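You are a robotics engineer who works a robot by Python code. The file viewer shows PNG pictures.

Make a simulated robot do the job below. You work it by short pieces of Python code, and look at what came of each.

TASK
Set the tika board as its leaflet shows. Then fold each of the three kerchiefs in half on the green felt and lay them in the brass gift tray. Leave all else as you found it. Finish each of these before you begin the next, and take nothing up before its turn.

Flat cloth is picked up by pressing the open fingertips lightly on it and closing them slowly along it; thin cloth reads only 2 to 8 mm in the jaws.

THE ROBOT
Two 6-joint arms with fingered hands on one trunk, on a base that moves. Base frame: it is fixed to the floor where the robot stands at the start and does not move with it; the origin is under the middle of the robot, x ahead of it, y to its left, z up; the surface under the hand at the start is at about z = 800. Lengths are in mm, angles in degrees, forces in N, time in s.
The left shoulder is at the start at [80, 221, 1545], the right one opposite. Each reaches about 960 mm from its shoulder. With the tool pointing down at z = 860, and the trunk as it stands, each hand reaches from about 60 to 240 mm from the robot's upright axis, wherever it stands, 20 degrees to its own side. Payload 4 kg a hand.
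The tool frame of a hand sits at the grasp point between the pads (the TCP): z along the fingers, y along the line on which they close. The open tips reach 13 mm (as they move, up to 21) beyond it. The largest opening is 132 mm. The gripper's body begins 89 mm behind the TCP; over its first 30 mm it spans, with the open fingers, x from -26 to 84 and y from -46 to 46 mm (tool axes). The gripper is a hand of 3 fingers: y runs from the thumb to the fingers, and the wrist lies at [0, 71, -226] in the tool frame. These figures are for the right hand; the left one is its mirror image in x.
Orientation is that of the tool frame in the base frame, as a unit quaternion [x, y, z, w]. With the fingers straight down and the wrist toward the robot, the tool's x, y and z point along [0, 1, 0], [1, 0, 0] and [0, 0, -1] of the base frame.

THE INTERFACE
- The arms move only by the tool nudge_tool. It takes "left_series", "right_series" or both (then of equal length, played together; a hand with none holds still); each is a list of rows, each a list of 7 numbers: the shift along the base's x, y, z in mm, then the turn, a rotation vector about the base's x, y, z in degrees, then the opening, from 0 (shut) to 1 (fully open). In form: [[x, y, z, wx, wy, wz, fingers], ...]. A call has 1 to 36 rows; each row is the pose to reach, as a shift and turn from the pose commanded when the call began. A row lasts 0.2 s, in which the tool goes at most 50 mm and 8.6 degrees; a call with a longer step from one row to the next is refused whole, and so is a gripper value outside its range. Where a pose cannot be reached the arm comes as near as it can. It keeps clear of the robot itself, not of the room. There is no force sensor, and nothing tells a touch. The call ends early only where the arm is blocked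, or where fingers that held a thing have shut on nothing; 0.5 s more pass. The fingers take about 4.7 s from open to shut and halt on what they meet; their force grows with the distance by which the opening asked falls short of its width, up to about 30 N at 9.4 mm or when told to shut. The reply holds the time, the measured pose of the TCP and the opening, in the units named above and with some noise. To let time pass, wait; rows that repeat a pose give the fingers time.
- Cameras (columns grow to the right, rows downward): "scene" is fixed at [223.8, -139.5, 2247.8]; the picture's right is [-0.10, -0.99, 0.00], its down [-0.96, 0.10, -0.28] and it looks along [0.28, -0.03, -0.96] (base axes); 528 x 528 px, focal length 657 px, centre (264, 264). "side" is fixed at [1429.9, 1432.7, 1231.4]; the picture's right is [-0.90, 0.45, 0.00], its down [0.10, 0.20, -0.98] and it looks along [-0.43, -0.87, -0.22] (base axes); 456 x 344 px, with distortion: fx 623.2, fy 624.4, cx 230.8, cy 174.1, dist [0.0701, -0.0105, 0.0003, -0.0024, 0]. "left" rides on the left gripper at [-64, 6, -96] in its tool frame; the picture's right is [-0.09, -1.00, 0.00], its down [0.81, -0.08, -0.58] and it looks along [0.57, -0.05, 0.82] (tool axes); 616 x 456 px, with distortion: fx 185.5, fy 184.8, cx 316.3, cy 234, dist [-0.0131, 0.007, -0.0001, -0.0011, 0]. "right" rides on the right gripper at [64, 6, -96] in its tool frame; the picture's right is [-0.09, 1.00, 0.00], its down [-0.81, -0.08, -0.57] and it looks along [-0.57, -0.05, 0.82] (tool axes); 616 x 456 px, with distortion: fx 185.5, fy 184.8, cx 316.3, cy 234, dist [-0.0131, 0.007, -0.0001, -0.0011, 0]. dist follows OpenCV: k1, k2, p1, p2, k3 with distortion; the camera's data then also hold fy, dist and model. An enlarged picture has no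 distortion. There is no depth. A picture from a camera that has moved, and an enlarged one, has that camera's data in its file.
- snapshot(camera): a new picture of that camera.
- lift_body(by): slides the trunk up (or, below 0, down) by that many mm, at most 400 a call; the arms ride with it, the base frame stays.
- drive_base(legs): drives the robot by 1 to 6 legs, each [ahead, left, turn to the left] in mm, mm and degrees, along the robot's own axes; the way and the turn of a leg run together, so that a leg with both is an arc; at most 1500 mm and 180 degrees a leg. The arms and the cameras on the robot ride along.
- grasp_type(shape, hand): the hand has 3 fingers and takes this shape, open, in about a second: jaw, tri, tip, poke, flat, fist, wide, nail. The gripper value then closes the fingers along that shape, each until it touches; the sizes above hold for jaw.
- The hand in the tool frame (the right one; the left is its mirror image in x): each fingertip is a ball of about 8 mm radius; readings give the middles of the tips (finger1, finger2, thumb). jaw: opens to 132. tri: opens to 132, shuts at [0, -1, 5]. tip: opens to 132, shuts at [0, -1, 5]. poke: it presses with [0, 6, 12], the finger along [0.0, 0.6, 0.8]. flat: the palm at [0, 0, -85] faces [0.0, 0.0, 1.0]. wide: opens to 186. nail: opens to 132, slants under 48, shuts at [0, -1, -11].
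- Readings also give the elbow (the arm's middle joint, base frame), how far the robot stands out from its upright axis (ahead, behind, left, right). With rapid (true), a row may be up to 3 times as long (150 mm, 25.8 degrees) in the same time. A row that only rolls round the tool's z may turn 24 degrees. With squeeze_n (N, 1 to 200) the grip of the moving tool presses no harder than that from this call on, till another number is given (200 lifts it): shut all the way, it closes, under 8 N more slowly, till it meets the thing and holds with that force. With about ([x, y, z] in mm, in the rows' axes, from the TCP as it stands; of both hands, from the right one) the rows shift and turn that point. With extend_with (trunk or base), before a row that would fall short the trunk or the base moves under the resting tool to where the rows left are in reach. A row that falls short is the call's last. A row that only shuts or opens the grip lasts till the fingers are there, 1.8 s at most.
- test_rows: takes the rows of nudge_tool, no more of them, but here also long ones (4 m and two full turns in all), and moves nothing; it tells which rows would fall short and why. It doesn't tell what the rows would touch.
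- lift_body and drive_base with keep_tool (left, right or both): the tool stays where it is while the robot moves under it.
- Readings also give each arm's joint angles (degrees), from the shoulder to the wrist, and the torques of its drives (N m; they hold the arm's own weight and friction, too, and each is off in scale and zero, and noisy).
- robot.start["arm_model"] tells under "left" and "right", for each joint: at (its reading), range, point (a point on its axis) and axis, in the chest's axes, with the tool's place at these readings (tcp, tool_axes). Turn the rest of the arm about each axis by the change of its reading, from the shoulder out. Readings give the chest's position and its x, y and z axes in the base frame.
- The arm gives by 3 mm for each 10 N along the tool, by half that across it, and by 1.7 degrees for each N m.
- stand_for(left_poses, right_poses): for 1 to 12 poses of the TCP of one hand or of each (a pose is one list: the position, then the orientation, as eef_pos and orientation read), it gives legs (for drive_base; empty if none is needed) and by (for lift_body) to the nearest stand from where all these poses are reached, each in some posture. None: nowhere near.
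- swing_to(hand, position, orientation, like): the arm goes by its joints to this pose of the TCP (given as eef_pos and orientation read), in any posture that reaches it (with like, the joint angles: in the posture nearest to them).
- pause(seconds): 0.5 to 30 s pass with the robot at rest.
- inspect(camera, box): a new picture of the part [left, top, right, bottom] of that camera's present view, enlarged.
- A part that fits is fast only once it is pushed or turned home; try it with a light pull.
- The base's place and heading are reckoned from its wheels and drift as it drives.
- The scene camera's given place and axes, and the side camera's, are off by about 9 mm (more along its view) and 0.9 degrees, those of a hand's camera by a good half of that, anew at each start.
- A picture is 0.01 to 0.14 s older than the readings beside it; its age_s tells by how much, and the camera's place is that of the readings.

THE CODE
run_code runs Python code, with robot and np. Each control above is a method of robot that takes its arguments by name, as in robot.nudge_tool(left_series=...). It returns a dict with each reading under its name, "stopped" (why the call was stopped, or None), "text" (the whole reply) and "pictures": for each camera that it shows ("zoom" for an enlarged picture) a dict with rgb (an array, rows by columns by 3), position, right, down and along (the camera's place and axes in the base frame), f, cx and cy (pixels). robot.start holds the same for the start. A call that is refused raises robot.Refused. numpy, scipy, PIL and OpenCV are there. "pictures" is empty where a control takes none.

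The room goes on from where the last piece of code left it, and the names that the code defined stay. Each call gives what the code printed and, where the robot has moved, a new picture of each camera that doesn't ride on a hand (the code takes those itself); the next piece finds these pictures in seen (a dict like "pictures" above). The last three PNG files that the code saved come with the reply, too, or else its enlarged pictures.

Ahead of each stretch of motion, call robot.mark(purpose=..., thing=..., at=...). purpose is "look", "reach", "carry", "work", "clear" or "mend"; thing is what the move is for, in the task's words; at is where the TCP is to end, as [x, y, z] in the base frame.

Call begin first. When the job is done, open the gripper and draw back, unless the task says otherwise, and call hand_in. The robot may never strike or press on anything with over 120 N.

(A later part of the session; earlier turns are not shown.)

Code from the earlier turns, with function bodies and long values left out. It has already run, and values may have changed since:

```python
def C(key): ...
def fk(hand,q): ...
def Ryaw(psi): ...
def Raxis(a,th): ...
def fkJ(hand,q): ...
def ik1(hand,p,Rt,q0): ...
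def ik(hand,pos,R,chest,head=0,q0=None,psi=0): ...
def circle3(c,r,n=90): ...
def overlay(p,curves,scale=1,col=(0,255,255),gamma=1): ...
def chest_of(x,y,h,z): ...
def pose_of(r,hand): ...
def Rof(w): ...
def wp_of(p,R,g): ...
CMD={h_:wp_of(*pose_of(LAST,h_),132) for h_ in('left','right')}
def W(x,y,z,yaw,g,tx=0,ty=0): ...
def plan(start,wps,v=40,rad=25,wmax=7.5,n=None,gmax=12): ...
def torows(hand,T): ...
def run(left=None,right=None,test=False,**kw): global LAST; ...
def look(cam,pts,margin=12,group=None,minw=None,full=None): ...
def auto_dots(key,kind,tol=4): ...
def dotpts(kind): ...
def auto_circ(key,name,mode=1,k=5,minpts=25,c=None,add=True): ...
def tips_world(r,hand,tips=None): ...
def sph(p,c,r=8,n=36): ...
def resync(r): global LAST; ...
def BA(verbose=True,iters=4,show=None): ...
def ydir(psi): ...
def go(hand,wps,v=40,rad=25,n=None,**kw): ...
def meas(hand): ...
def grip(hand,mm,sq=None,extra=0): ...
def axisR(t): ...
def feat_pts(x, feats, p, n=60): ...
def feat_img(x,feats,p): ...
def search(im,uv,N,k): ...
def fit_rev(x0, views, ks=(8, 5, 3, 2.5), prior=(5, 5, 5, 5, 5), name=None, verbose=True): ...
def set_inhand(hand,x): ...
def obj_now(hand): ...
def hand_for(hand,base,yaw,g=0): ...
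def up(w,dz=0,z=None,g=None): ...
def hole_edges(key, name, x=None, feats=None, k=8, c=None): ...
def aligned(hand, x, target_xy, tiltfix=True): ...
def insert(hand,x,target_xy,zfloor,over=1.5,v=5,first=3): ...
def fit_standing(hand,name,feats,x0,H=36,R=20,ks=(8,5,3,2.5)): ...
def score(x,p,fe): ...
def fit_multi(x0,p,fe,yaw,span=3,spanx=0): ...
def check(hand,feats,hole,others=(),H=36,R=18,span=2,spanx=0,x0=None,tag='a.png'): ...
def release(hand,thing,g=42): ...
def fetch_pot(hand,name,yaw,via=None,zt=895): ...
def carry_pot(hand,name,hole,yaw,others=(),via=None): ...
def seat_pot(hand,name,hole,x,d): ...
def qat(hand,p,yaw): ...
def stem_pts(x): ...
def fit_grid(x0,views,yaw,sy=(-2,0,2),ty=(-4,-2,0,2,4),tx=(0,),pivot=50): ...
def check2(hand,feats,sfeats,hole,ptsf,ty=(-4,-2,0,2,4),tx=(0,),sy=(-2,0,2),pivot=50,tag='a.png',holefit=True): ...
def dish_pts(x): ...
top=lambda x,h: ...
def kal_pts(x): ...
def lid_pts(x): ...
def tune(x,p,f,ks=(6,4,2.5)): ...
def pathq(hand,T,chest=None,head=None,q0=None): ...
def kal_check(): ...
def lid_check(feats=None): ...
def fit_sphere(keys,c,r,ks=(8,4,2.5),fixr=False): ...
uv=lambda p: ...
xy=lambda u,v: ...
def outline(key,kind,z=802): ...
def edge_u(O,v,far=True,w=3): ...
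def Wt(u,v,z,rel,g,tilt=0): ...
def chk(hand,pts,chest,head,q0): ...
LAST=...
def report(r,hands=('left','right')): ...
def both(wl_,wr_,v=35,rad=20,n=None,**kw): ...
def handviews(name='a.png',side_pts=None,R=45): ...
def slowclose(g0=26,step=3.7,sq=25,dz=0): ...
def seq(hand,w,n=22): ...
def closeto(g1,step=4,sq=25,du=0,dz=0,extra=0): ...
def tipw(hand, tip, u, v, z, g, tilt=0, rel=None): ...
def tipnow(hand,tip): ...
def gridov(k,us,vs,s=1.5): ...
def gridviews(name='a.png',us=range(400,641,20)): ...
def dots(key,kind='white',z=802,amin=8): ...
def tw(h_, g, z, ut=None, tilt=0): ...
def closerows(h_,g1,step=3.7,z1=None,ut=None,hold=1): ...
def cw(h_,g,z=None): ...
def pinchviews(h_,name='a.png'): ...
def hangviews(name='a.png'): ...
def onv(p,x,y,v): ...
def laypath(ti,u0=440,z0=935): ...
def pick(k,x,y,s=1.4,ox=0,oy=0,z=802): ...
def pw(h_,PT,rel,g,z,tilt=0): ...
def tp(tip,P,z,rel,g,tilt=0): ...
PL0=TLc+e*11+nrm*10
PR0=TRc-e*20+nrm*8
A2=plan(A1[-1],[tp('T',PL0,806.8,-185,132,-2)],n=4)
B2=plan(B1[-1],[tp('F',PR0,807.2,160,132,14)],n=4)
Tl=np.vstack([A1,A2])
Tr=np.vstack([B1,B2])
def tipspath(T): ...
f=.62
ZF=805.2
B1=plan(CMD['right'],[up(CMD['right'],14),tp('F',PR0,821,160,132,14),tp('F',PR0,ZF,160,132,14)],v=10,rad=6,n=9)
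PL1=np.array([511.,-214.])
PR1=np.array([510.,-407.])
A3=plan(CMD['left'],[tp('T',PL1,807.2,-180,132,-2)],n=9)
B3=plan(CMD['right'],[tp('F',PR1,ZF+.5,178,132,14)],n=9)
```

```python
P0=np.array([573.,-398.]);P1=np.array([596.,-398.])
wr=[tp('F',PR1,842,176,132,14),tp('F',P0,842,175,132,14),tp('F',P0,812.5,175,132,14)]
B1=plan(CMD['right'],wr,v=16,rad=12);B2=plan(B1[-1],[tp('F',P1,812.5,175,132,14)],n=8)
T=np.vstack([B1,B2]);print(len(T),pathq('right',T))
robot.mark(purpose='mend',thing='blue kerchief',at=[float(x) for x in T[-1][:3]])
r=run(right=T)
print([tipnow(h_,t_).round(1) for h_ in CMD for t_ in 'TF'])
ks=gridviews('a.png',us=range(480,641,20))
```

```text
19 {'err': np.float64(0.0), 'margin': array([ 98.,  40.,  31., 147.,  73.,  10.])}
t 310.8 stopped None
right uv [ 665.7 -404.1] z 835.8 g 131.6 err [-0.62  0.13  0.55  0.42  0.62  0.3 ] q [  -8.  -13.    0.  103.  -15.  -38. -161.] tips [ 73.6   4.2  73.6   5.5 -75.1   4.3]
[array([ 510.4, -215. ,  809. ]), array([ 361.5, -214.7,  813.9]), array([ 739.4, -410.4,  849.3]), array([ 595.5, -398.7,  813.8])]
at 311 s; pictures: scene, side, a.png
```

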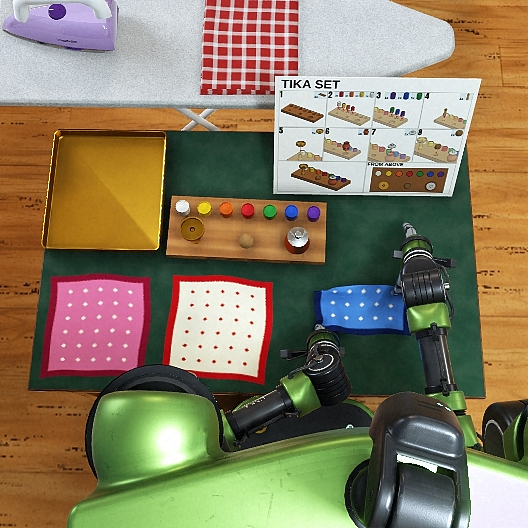

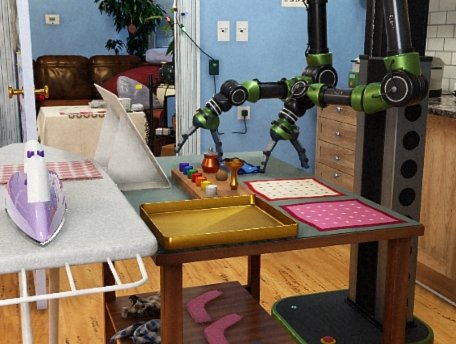

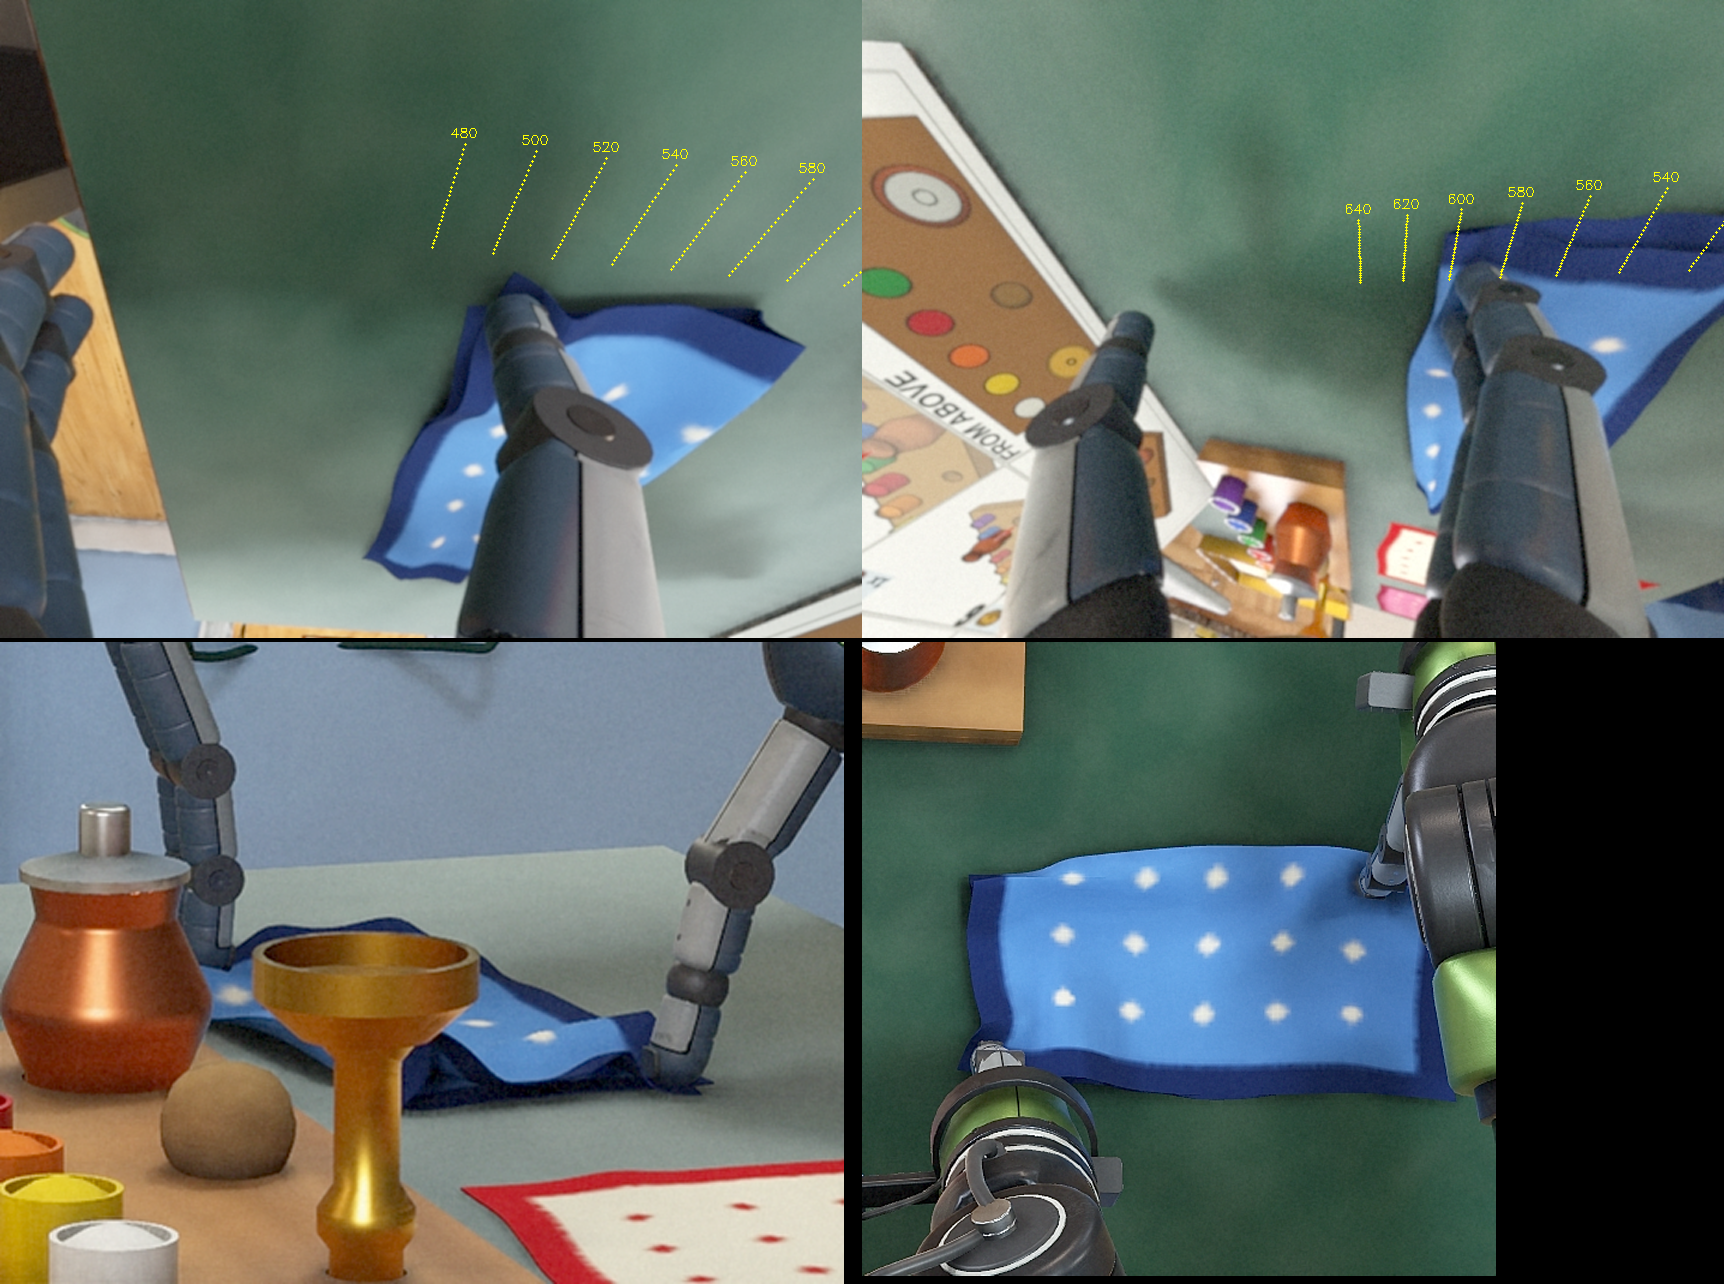

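```python
wl=[up(CMD['left'],z=850),Wt(530,-245,890,-180,70,0)]
wr=[up(CMD['right'],z=865),Wt(530,-432,890,174,70,0)]
Tl,Tr=both(wl,wr,v=18,rad=20,n=14);print(pathq('left',Tl),pathq('right',Tr))
robot.mark(purpose='clear',thing='blue kerchief',at=[float(x) for x in Tl[-1][:3]])
r=run(left=Tl,right=Tr)
VB={'left':-215,'right':-410}
ks=gridviews('a.png',us=range(480,641,20))
```

```text
{'err': np.float64(0.0), 'margin': array([ 46.,  46.,  33., 130.,  38.,  42.])} {'err': np.float64(0.0), 'margin': array([ 99.,  40.,  22., 147.,  55.,   1.])}
t 314.2 stopped None
left uv [ 529.5 -245.8] z 891.4 g 68.2 err [-0.6  -0.74  1.4  -0.19 -0.06  0.41] q [ -50.   -8.    0.  112.  -30.  -78. -130.] tips [ 41.9   4.6  41.3   4.9 -43.    3.8]
right uv [ 529.3 -432.8] z 890.1 g 62.7 err [-0.78 -0.71  0.1   0.36  0.02  0.16] q [  -3.  -27.    0.  126.   -6.  -60. -171.] tips [ 40.    5.1  40.2   4.1 -39.7   4.2]
at 314 s; pictures: scene, side, a.png
```

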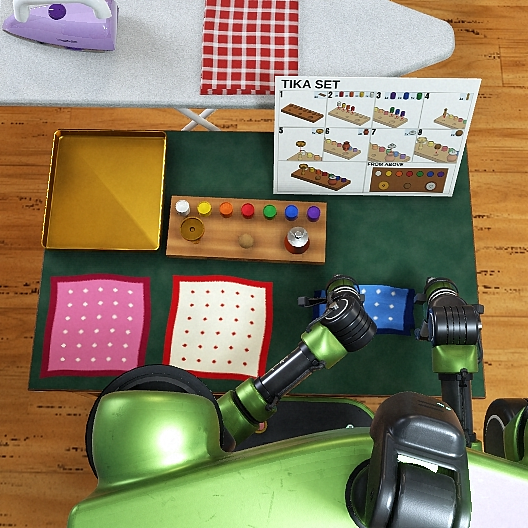

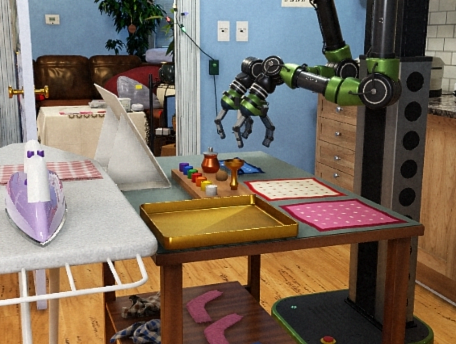

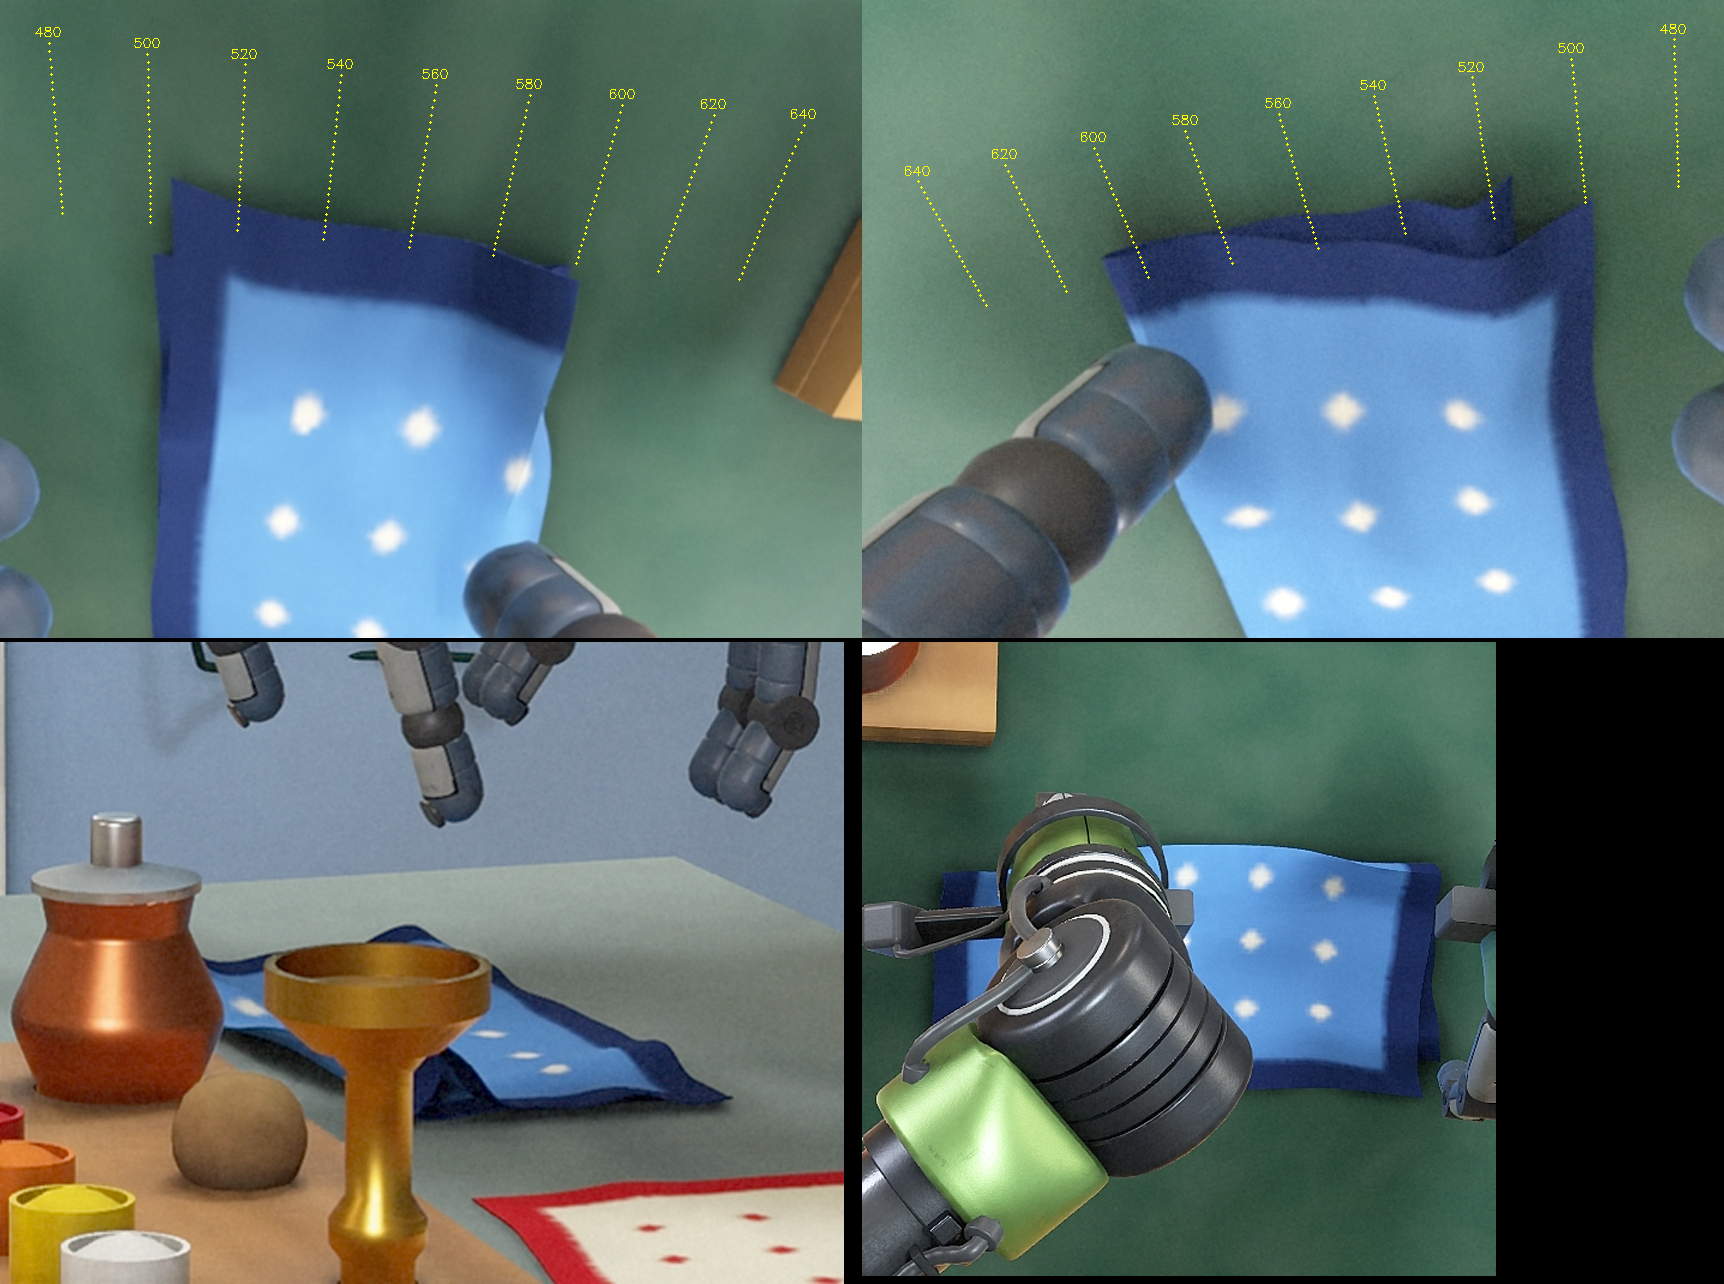

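```python
bx,by,bh=LAST['robot x, y, heading'];tgt=xy(98,150);d=tgt-np.array([bx,by]);a=np.radians(bh)
ah=d@[np.cos(a),np.sin(a)];lf=d@[-np.sin(a),np.cos(a)];print(ah,lf)
robot.mark(purpose='reach',thing='cream kerchief',at=[*map(float,xy(458,117)),890.])
r=robot.drive_base(legs=[[float(ah),float(lf),0]]);print(r['stopped'],r['robot x, y, heading'],r['time_s'],r['chest position'])
resync(r);print({h_:(uv(CMD[h_]).round(1),CMD[h_][2:].round(1)) for h_ in CMD})
```

```text
-75.77110955773097 361.1412902772482
None [116.5, 143.7, -7.1] 316.8 [120.9, 138.0, 1449.9]
{'left': (array([460.5, 119.3]), array([ 891.1, -186.8,    0. ,    0. ,   70. ])), 'right': (array([460.6, -67.4]), array([889.7, 167.7,   0. ,   0. ,  70. ]))}
at 317 s; pictures: scene, side
```

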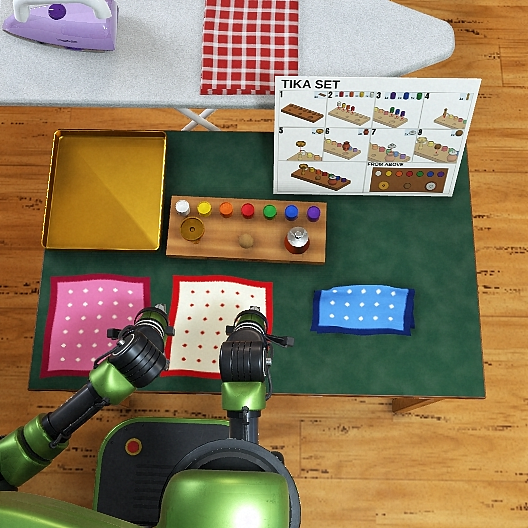

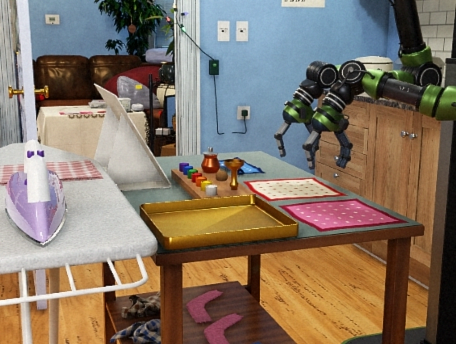

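```python
r=robot.snapshot(camera='scene');print([k for k in r.keys()][:8],r.get('chest position'),r.get('robot x, y, heading'),r.get('left_eef_pos'),LAST['left_eef_pos'])
RL={'left':-183,'right':168};G=54.
PT={'left':np.array([622.5,92.]),'right':np.array([612.,-85.])}
Tl,Tr=both([pw('left',PT['left']-[15,0],RL['left'],G,850,-1),pw('left',PT['left'],RL['left'],G,830,-1)],[pw('right',PT['right']-[15,0],RL['right'],G,850,-1),pw('right',PT['right'],RL['right'],G,830,-1)],v=22,rad=15)
print(len(Tl),pathq('left',Tl),pathq('right',Tr))
fl=[Wt(u,98,z,-183,0) for u,z in((585,815),(560,880),(500,905),(440,870),(380,820))];fr=[Wt(u,-78,z,168,0) for u,z in((575,815),(550,880),(490,905),(430,870),(370,820))]
print(pathq('left',fl),pathq('right',fr))
```

```text
['stopped', 'text', 'taken', 'pictures'] None None None [471.3, 64.8, 891.1]
10 {'err': np.float64(0.0), 'margin': array([ 57.,  58.,  36., 134.,  38.,  34.])} {'err': np.float64(0.0), 'margin': array([104.,  40.,  22., 154.,  55.,   1.])}
{'err': np.float64(0.0), 'margin': array([ 43.,  54.,  39., 128.,  39.,  33.])} {'err': np.float64(0.0), 'margin': array([104.,  27.,  22., 150.,  50.,   7.])}
at 317 s; pictures: none, as the robot has not moved
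```

```python
robot.mark(purpose='reach',thing='cream kerchief',at=[float(x) for x in up(Tl[-1],z=813)[:3]])
r=run(left=Tl,right=Tr,squeeze_n=25);print(r['robot x, y, heading'],r['chest position'])
VB={'left':92,'right':-85}
ks=gridviews('a.png',us=range(540,661,20))
for k,h_ in zip(ks,('left','right')):
    O=outline(k,'cream');s=1 if h_=='left' else -1
    print(h_,'corner',O[np.argmax(O[:,0]+s*O[:,1])].round(1),[(v,O[np.abs(O[:,1]-v)<2,0].max().round(1)) for v in (VB[h_]+s*15,VB[h_]+s*5)])
```

```text
t 319.3 stopped None
left uv [585.8  95.9] z 829.7 g 54.6 err [-0.5   2.09 -0.3   0.21  0.1   0.29] q [ -39.    8.    0.   84.  -25.  -62. -137.] tips [ 35.8   5.3  34.8   5.2 -36.    4.2]
right uv [575.9 -75.1] z 830.6 g 54.4 err [-0.6   2.48  0.6   0.15  0.21  0.28] q [  -1.   -8.    0.  102.   -9.  -56. -165.] tips [ 36.2   5.3  36.1   5.5 -36.4   3.9]
[116.4, 144.2, -7.1] [121.6, 141.1, 1449.9]
left corner [628.7 120.1] [(107, np.float64(628.7)), (97, np.float64(628.3))]
right corner [ 616.7 -107.6] [(-100, np.float64(617.0)), (-90, np.float64(617.5))]
at 319 s; pictures: scene, side, a.png
```

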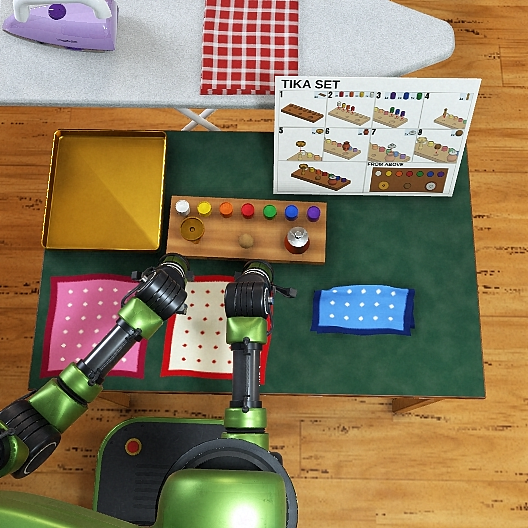

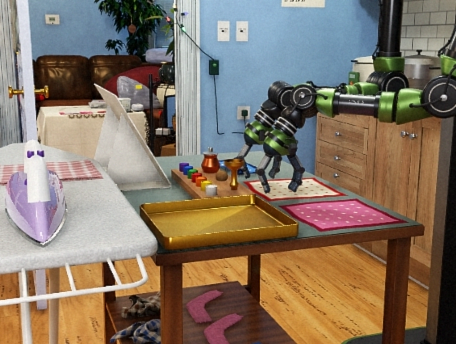

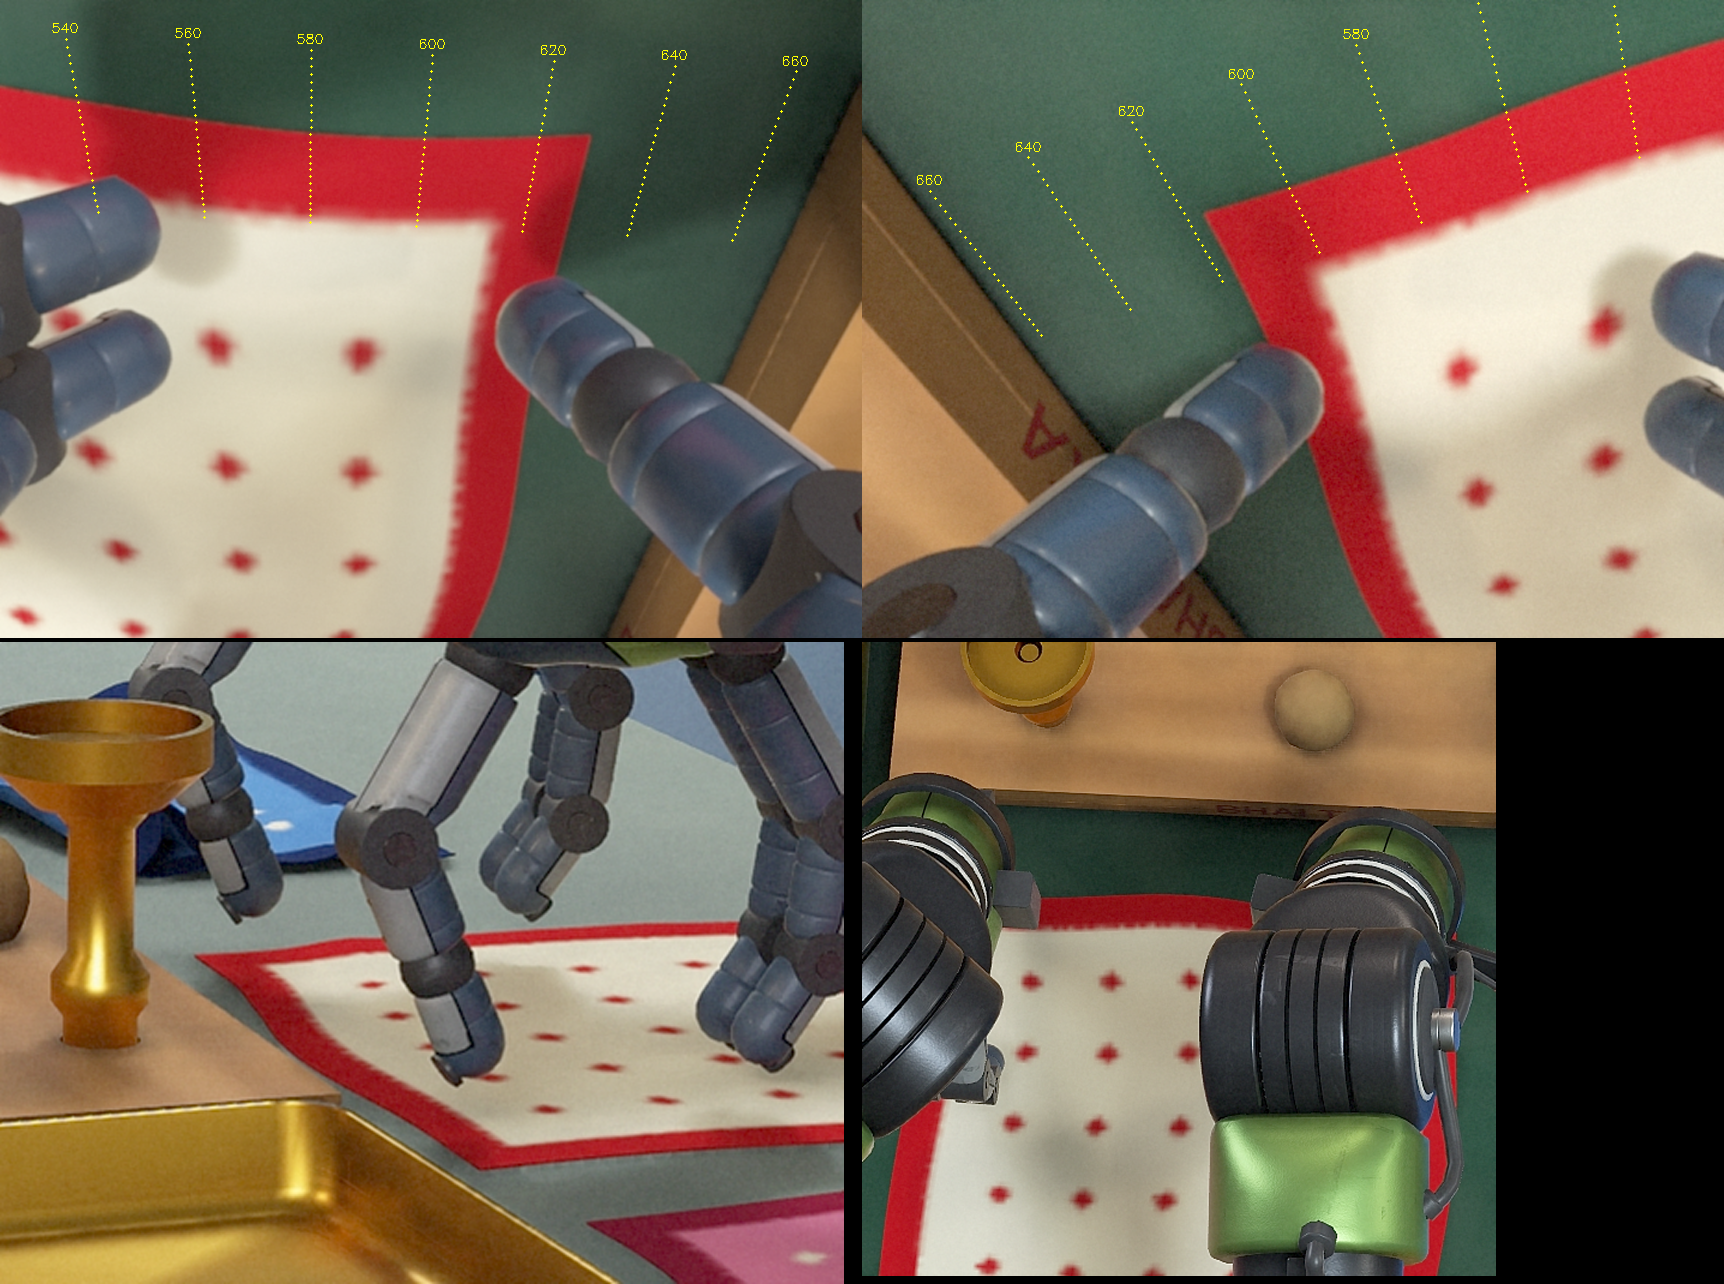

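```python
for h_ in CMD: CMD[h_][1]+=2.2
def two(PT,zT,zF,rel,g):
    """thumb centre at (PT,zT), fingers' centres at height zF"""
    t=np.degrees(np.arcsin((zT-zF-0.9)/(g+17)));return tp('T',PT,zT,rel,g,t)
P0={'left':np.array([620.5,95.]),'right':np.array([609.5,-83.])};DIR=np.array([-np.cos(np.radians(3)),np.sin(np.radians(3))])
G=112.;ZTc={'left':806.6,'right':805.9}
T={}
for h_ in CMD:
    a=plan(CMD[h_],[two(P0[h_],824,829,RL[h_],G)],gmax=6,n=11);b=plan(a[-1],[two(P0[h_],ZTc[h_],813.5,RL[h_],G)],n=4);T[h_]=np.vstack([a,b,b[-1:]])
print(tipspath(T['left']).round(1)[[0,5,10,-1]],pathq('left',T['left']),pathq('right',T['right']))
r=run(**T,squeeze_n=25);print([tipnow(h_,t_).round(1) for h_ in CMD for t_ in 'TF'])
```

```text
[[550.   98.  825.7 622.1  94.2 825.3]
 [517.8 100.1 827.3 621.2  94.6 824.8]
 [491.8 101.7 829.  620.5  95.  824. ]
 [491.9 101.7 813.5 620.5  95.  806.6]] {'err': np.float64(0.0), 'margin': array([ 66.,  71.,  60., 139.,  51.,  35.])} {'err': np.float64(0.0), 'margin': array([105.,  55.,  42., 154.,  57.,   8.])}
t 322.8 stopped None
left uv [555.5  98.3] z 816.9 g 112.5 err [-0.44 -0.05  2.28  0.21  0.02 -0.05] q [ -41.    6.    0.   85.  -24.  -63. -136.] tips [ 62.7   6.8  63.4   6.4 -65.    3.7]
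right uv [546.  -69.5] z 817.1 g 113.4 err [-0.27  0.14  2.83  0.22 -0.09 -0.23] q [  -2.  -11.    0.  102.  -10.  -56. -164.] tips [ 63.    5.6  64.7   5.5 -65.3   4.3]
[array([620.1,  95.2, 809.3]), array([492.3, 101.7, 814.1]), array([609.5, -82.9, 808.8]), array([483.4, -56.2, 815.5])]
at 323 s; pictures: scene, side
```

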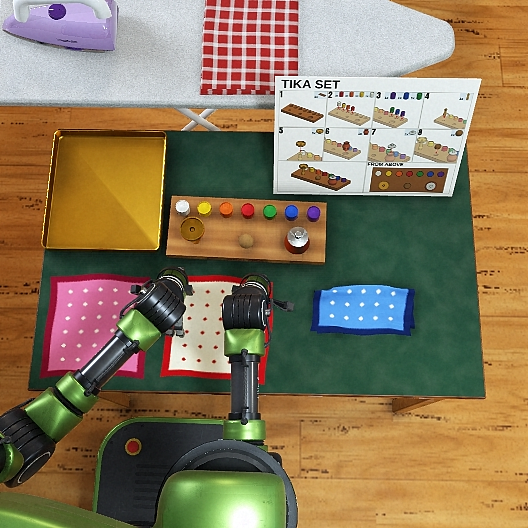

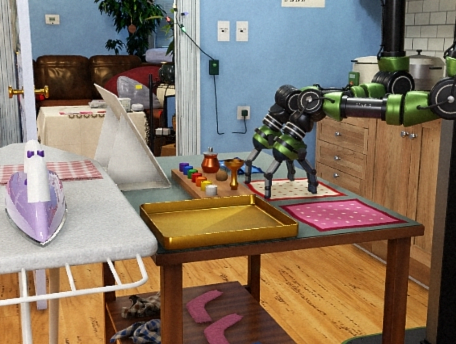

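```python
P1={h_:P0[h_]+DIR*30 for h_ in CMD}
T={h_:plan(CMD[h_],[two(P1[h_],ZTc[h_],813.5,RL[h_],G)],n=11) for h_ in CMD}
r=run(**T,squeeze_n=25);print([tipnow(h_,t_).round(1) for h_ in CMD for t_ in 'TF'])
ks=gridviews('a.png',us=range(480,641,20))
```

```text
t 325.3 stopped None
left uv [528.   99.4] z 816.7 g 113.1 err [ 1.93 -0.8   2.08  0.21 -0.17 -0.36] q [ -43.    2.    0.   89.  -26.  -64. -133.] tips [ 62.7   6.8  63.4   6.4 -65.    3.7]
right uv [518.1 -67.6] z 816.7 g 111.9 err [ 1.8   0.18  2.43  0.31 -0.15 -0.55] q [  -3.  -15.    0.  106.  -10.  -55. -163.] tips [ 63.    5.6  64.7   5.5 -64.4   3.5]
[array([592.6,  96.3, 809.5]), array([464.8, 102.8, 813.5]), array([580.9, -80.8, 809.6]), array([455.4, -54.4, 814.7])]
at 325 s; pictures: scene, side, a.png
```

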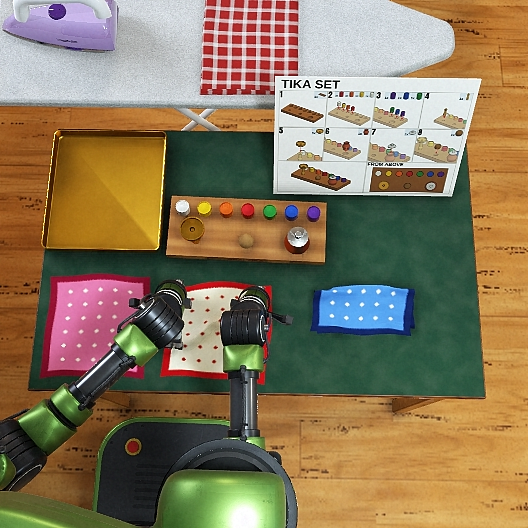

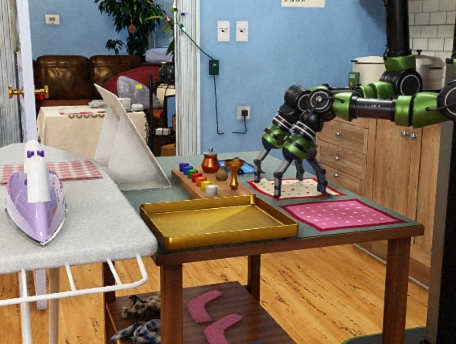

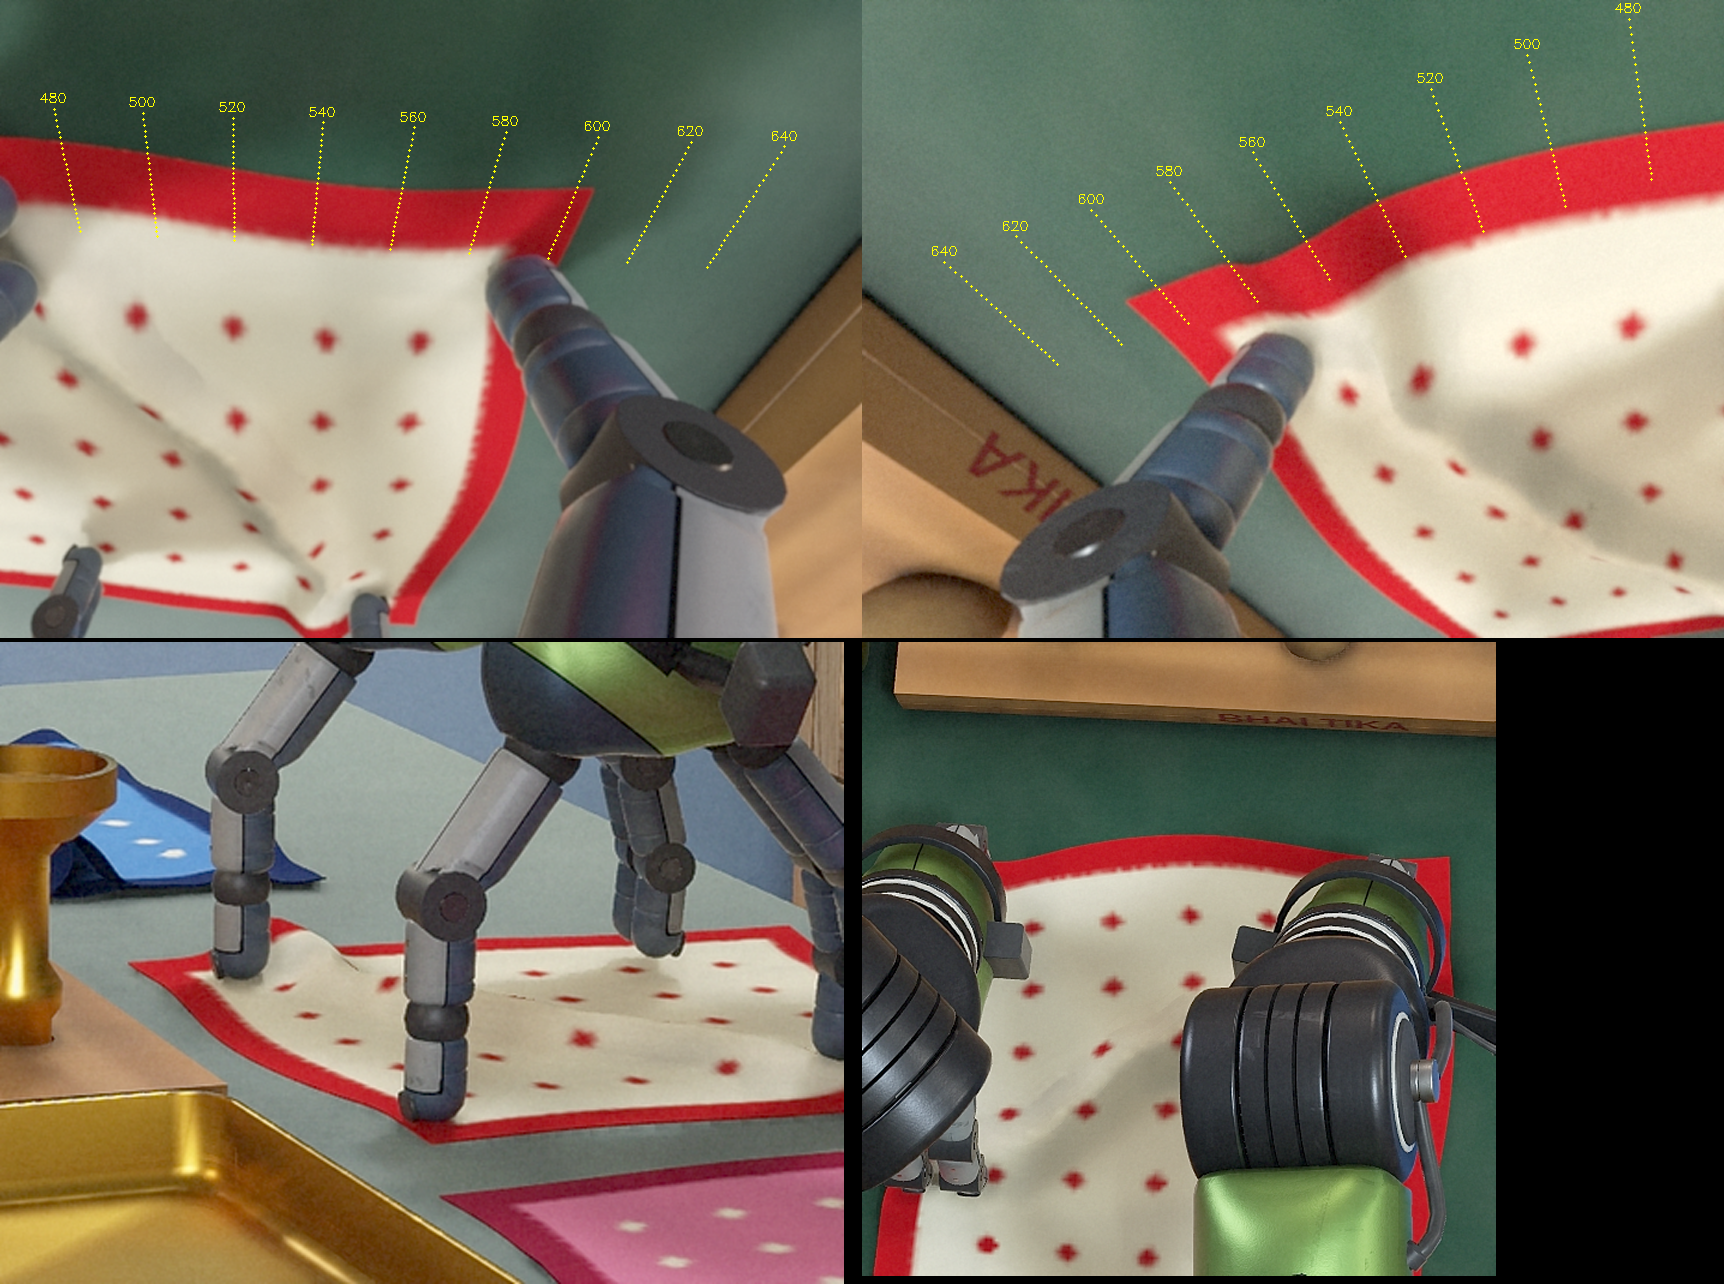

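```python
def twoF(PF,zT,zF,rel,g):
    t=np.degrees(np.arcsin((zT-zF-0.9)/(g+17)));return tp('F',PF,zF,rel,g,t)
def dirof(rel): a=np.radians(rel+180);return np.array([np.cos(a),np.sin(a)])
T={};PF={}
for h_ in CMD:
    PF[h_]=P1[h_]-dirof(RL[h_])*(G+17);zF=ZTc[h_]+.6
    a=plan(CMD[h_],[twoF(PF[h_],ZTc[h_],zF+1,RL[h_],G)],n=2)
    T[h_]=np.vstack([a,[twoF(PF[h_],ZTc[h_],zF,RL[h_],g) for g in(115.3,118.6,122,125.3,128.6,132,132)]])
robot.mark(purpose='mend',thing='cream kerchief',at=[float(x) for x in T['left'][-1][:3]])
r=run(**T,squeeze_n=25);print([tipnow(h_,t_).round(1) for h_ in CMD for t_ in 'TF'])
ks=gridviews('a.png',us=range(440,641,20))
```

```text
t 327.7 stopped None
left uv [535.5  99.1] z 812.5 g 130.6 err [-0.21 -0.37  1.05  0.04 -0.03  0.24] q [ -43.    2.    0.   88.  -28.  -62. -132.] tips [ 73.5   5.4  74.2   5.2 -78.2   2. ]
right uv [525.5 -69.7] z 812.5 g 131.6 err [-0.23  0.37  1.75 -0.1   0.05 -0.09] q [  -3.  -16.    0.  105.  -12.  -52. -162.] tips [ 76.    5.2  74.8   5.1 -76.5   3.2]
[array([613.6,  95. , 809.4]), array([461.7, 102.6, 808.2]), array([600.3, -85.7, 808.6]), array([451.7, -54.2, 808. ])]
at 328 s; pictures: scene, side, a.png
```

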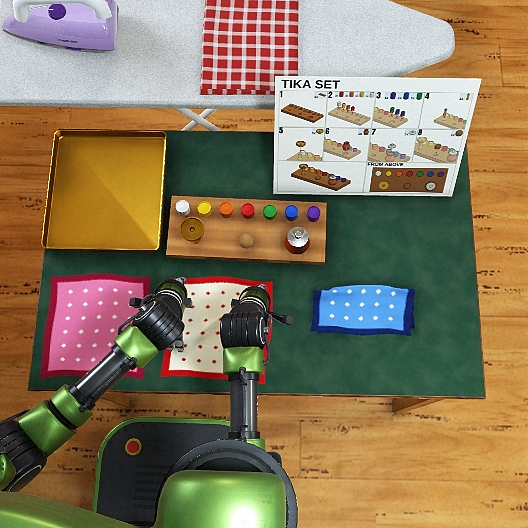

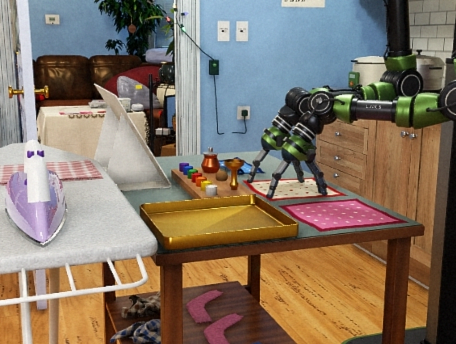

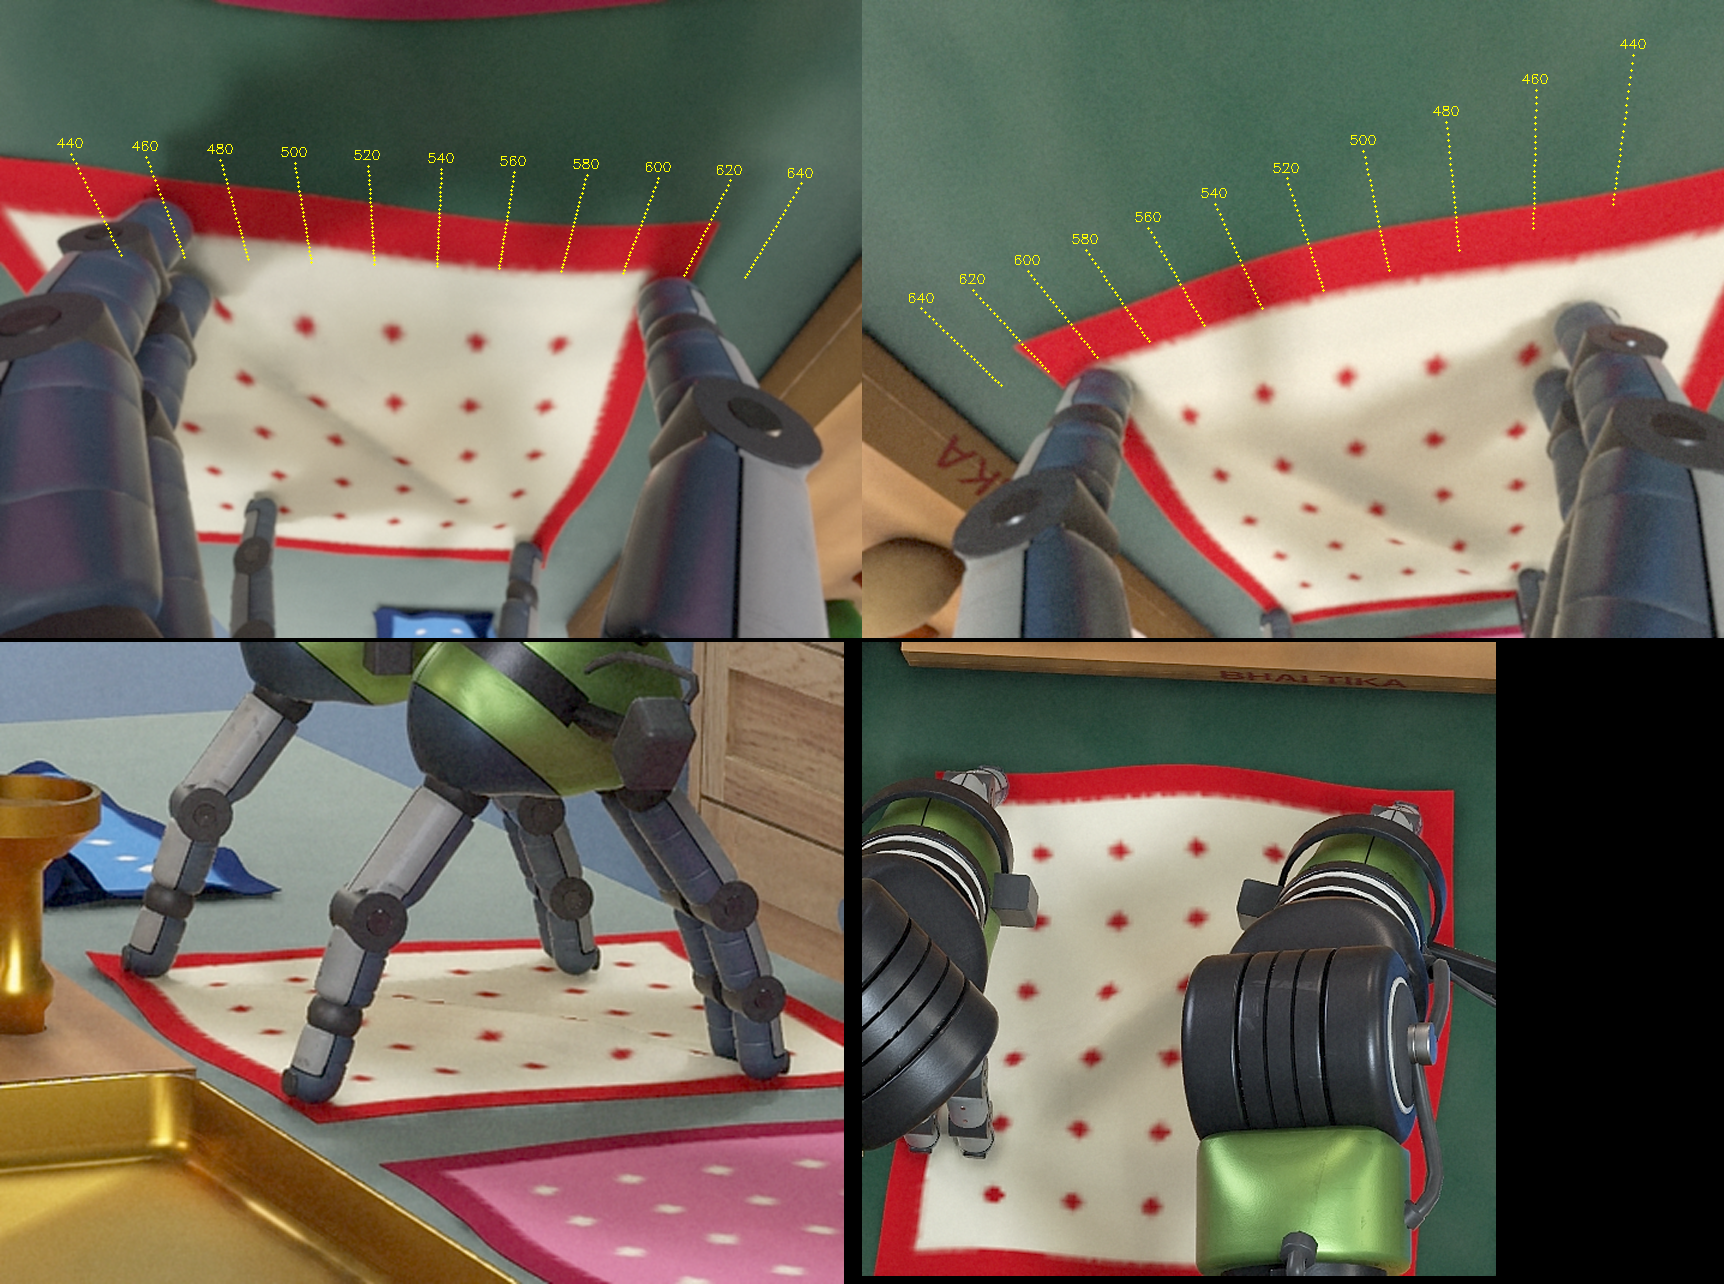

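```python
zT={'left':806.2,'right':805.9};zF={'left':807.0,'right':806.6}
PF['left']=PF['left']+[8.5,0];PF['right']=PF['right']+[10.5,0]
A=plan(CMD['left'],[twoF(PF['left'],zT['left'],zF['left'],RL['left'],132)],n=7)
B=plan(CMD['right'],[up(CMD['right'],9),up(twoF(PF['right'],zT['right'],zF['right'],RL['right'],132),9),twoF(PF['right'],zT['right'],zF['right'],RL['right'],132)],n=7,rad=4)
gs=np.linspace(132,101,10)
T={h_:np.vstack([X,[twoF(PF[h_],zT[h_],zF[h_],RL[h_],g) for g in gs]]) for h_,X in(('left',A),('right',B))}
robot.mark(purpose='reach',thing='cream kerchief',at=[float(x) for x in T['left'][-1][:3]])
r=run(**T,squeeze_n=25);print([tipnow(h_,t_).round(1) for h_ in CMD for t_ in 'TF'])
ks=gridviews('a.png',us=range(440,641,20))
```

```text
t 331.8 stopped None
left uv [528.9 100.1] z 813.2 g 104.0 err [ 0.21 -0.19  2.04  0.04 -0.1   0.57] q [ -44.    1.    0.   89.  -28.  -62. -132.] tips [ 56.4   6.5  59.    5.9 -64.8   3.1]
right uv [520.7 -66.7] z 813.5 g 103.7 err [-0.39  0.13  2.69 -0.1   0.15 -0.31] q [  -3.  -16.    0.  106.  -12.  -52. -161.] tips [ 59.3   5.3  62.5   5.2 -60.9   3.9]
[array([593.5,  96.6, 808.6]), array([471.2, 103. , 808.4]), array([580.2, -79.4, 809. ]), array([461.2, -53.9, 808.8])]
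at 332 s; pictures: scene, side, a.png
```

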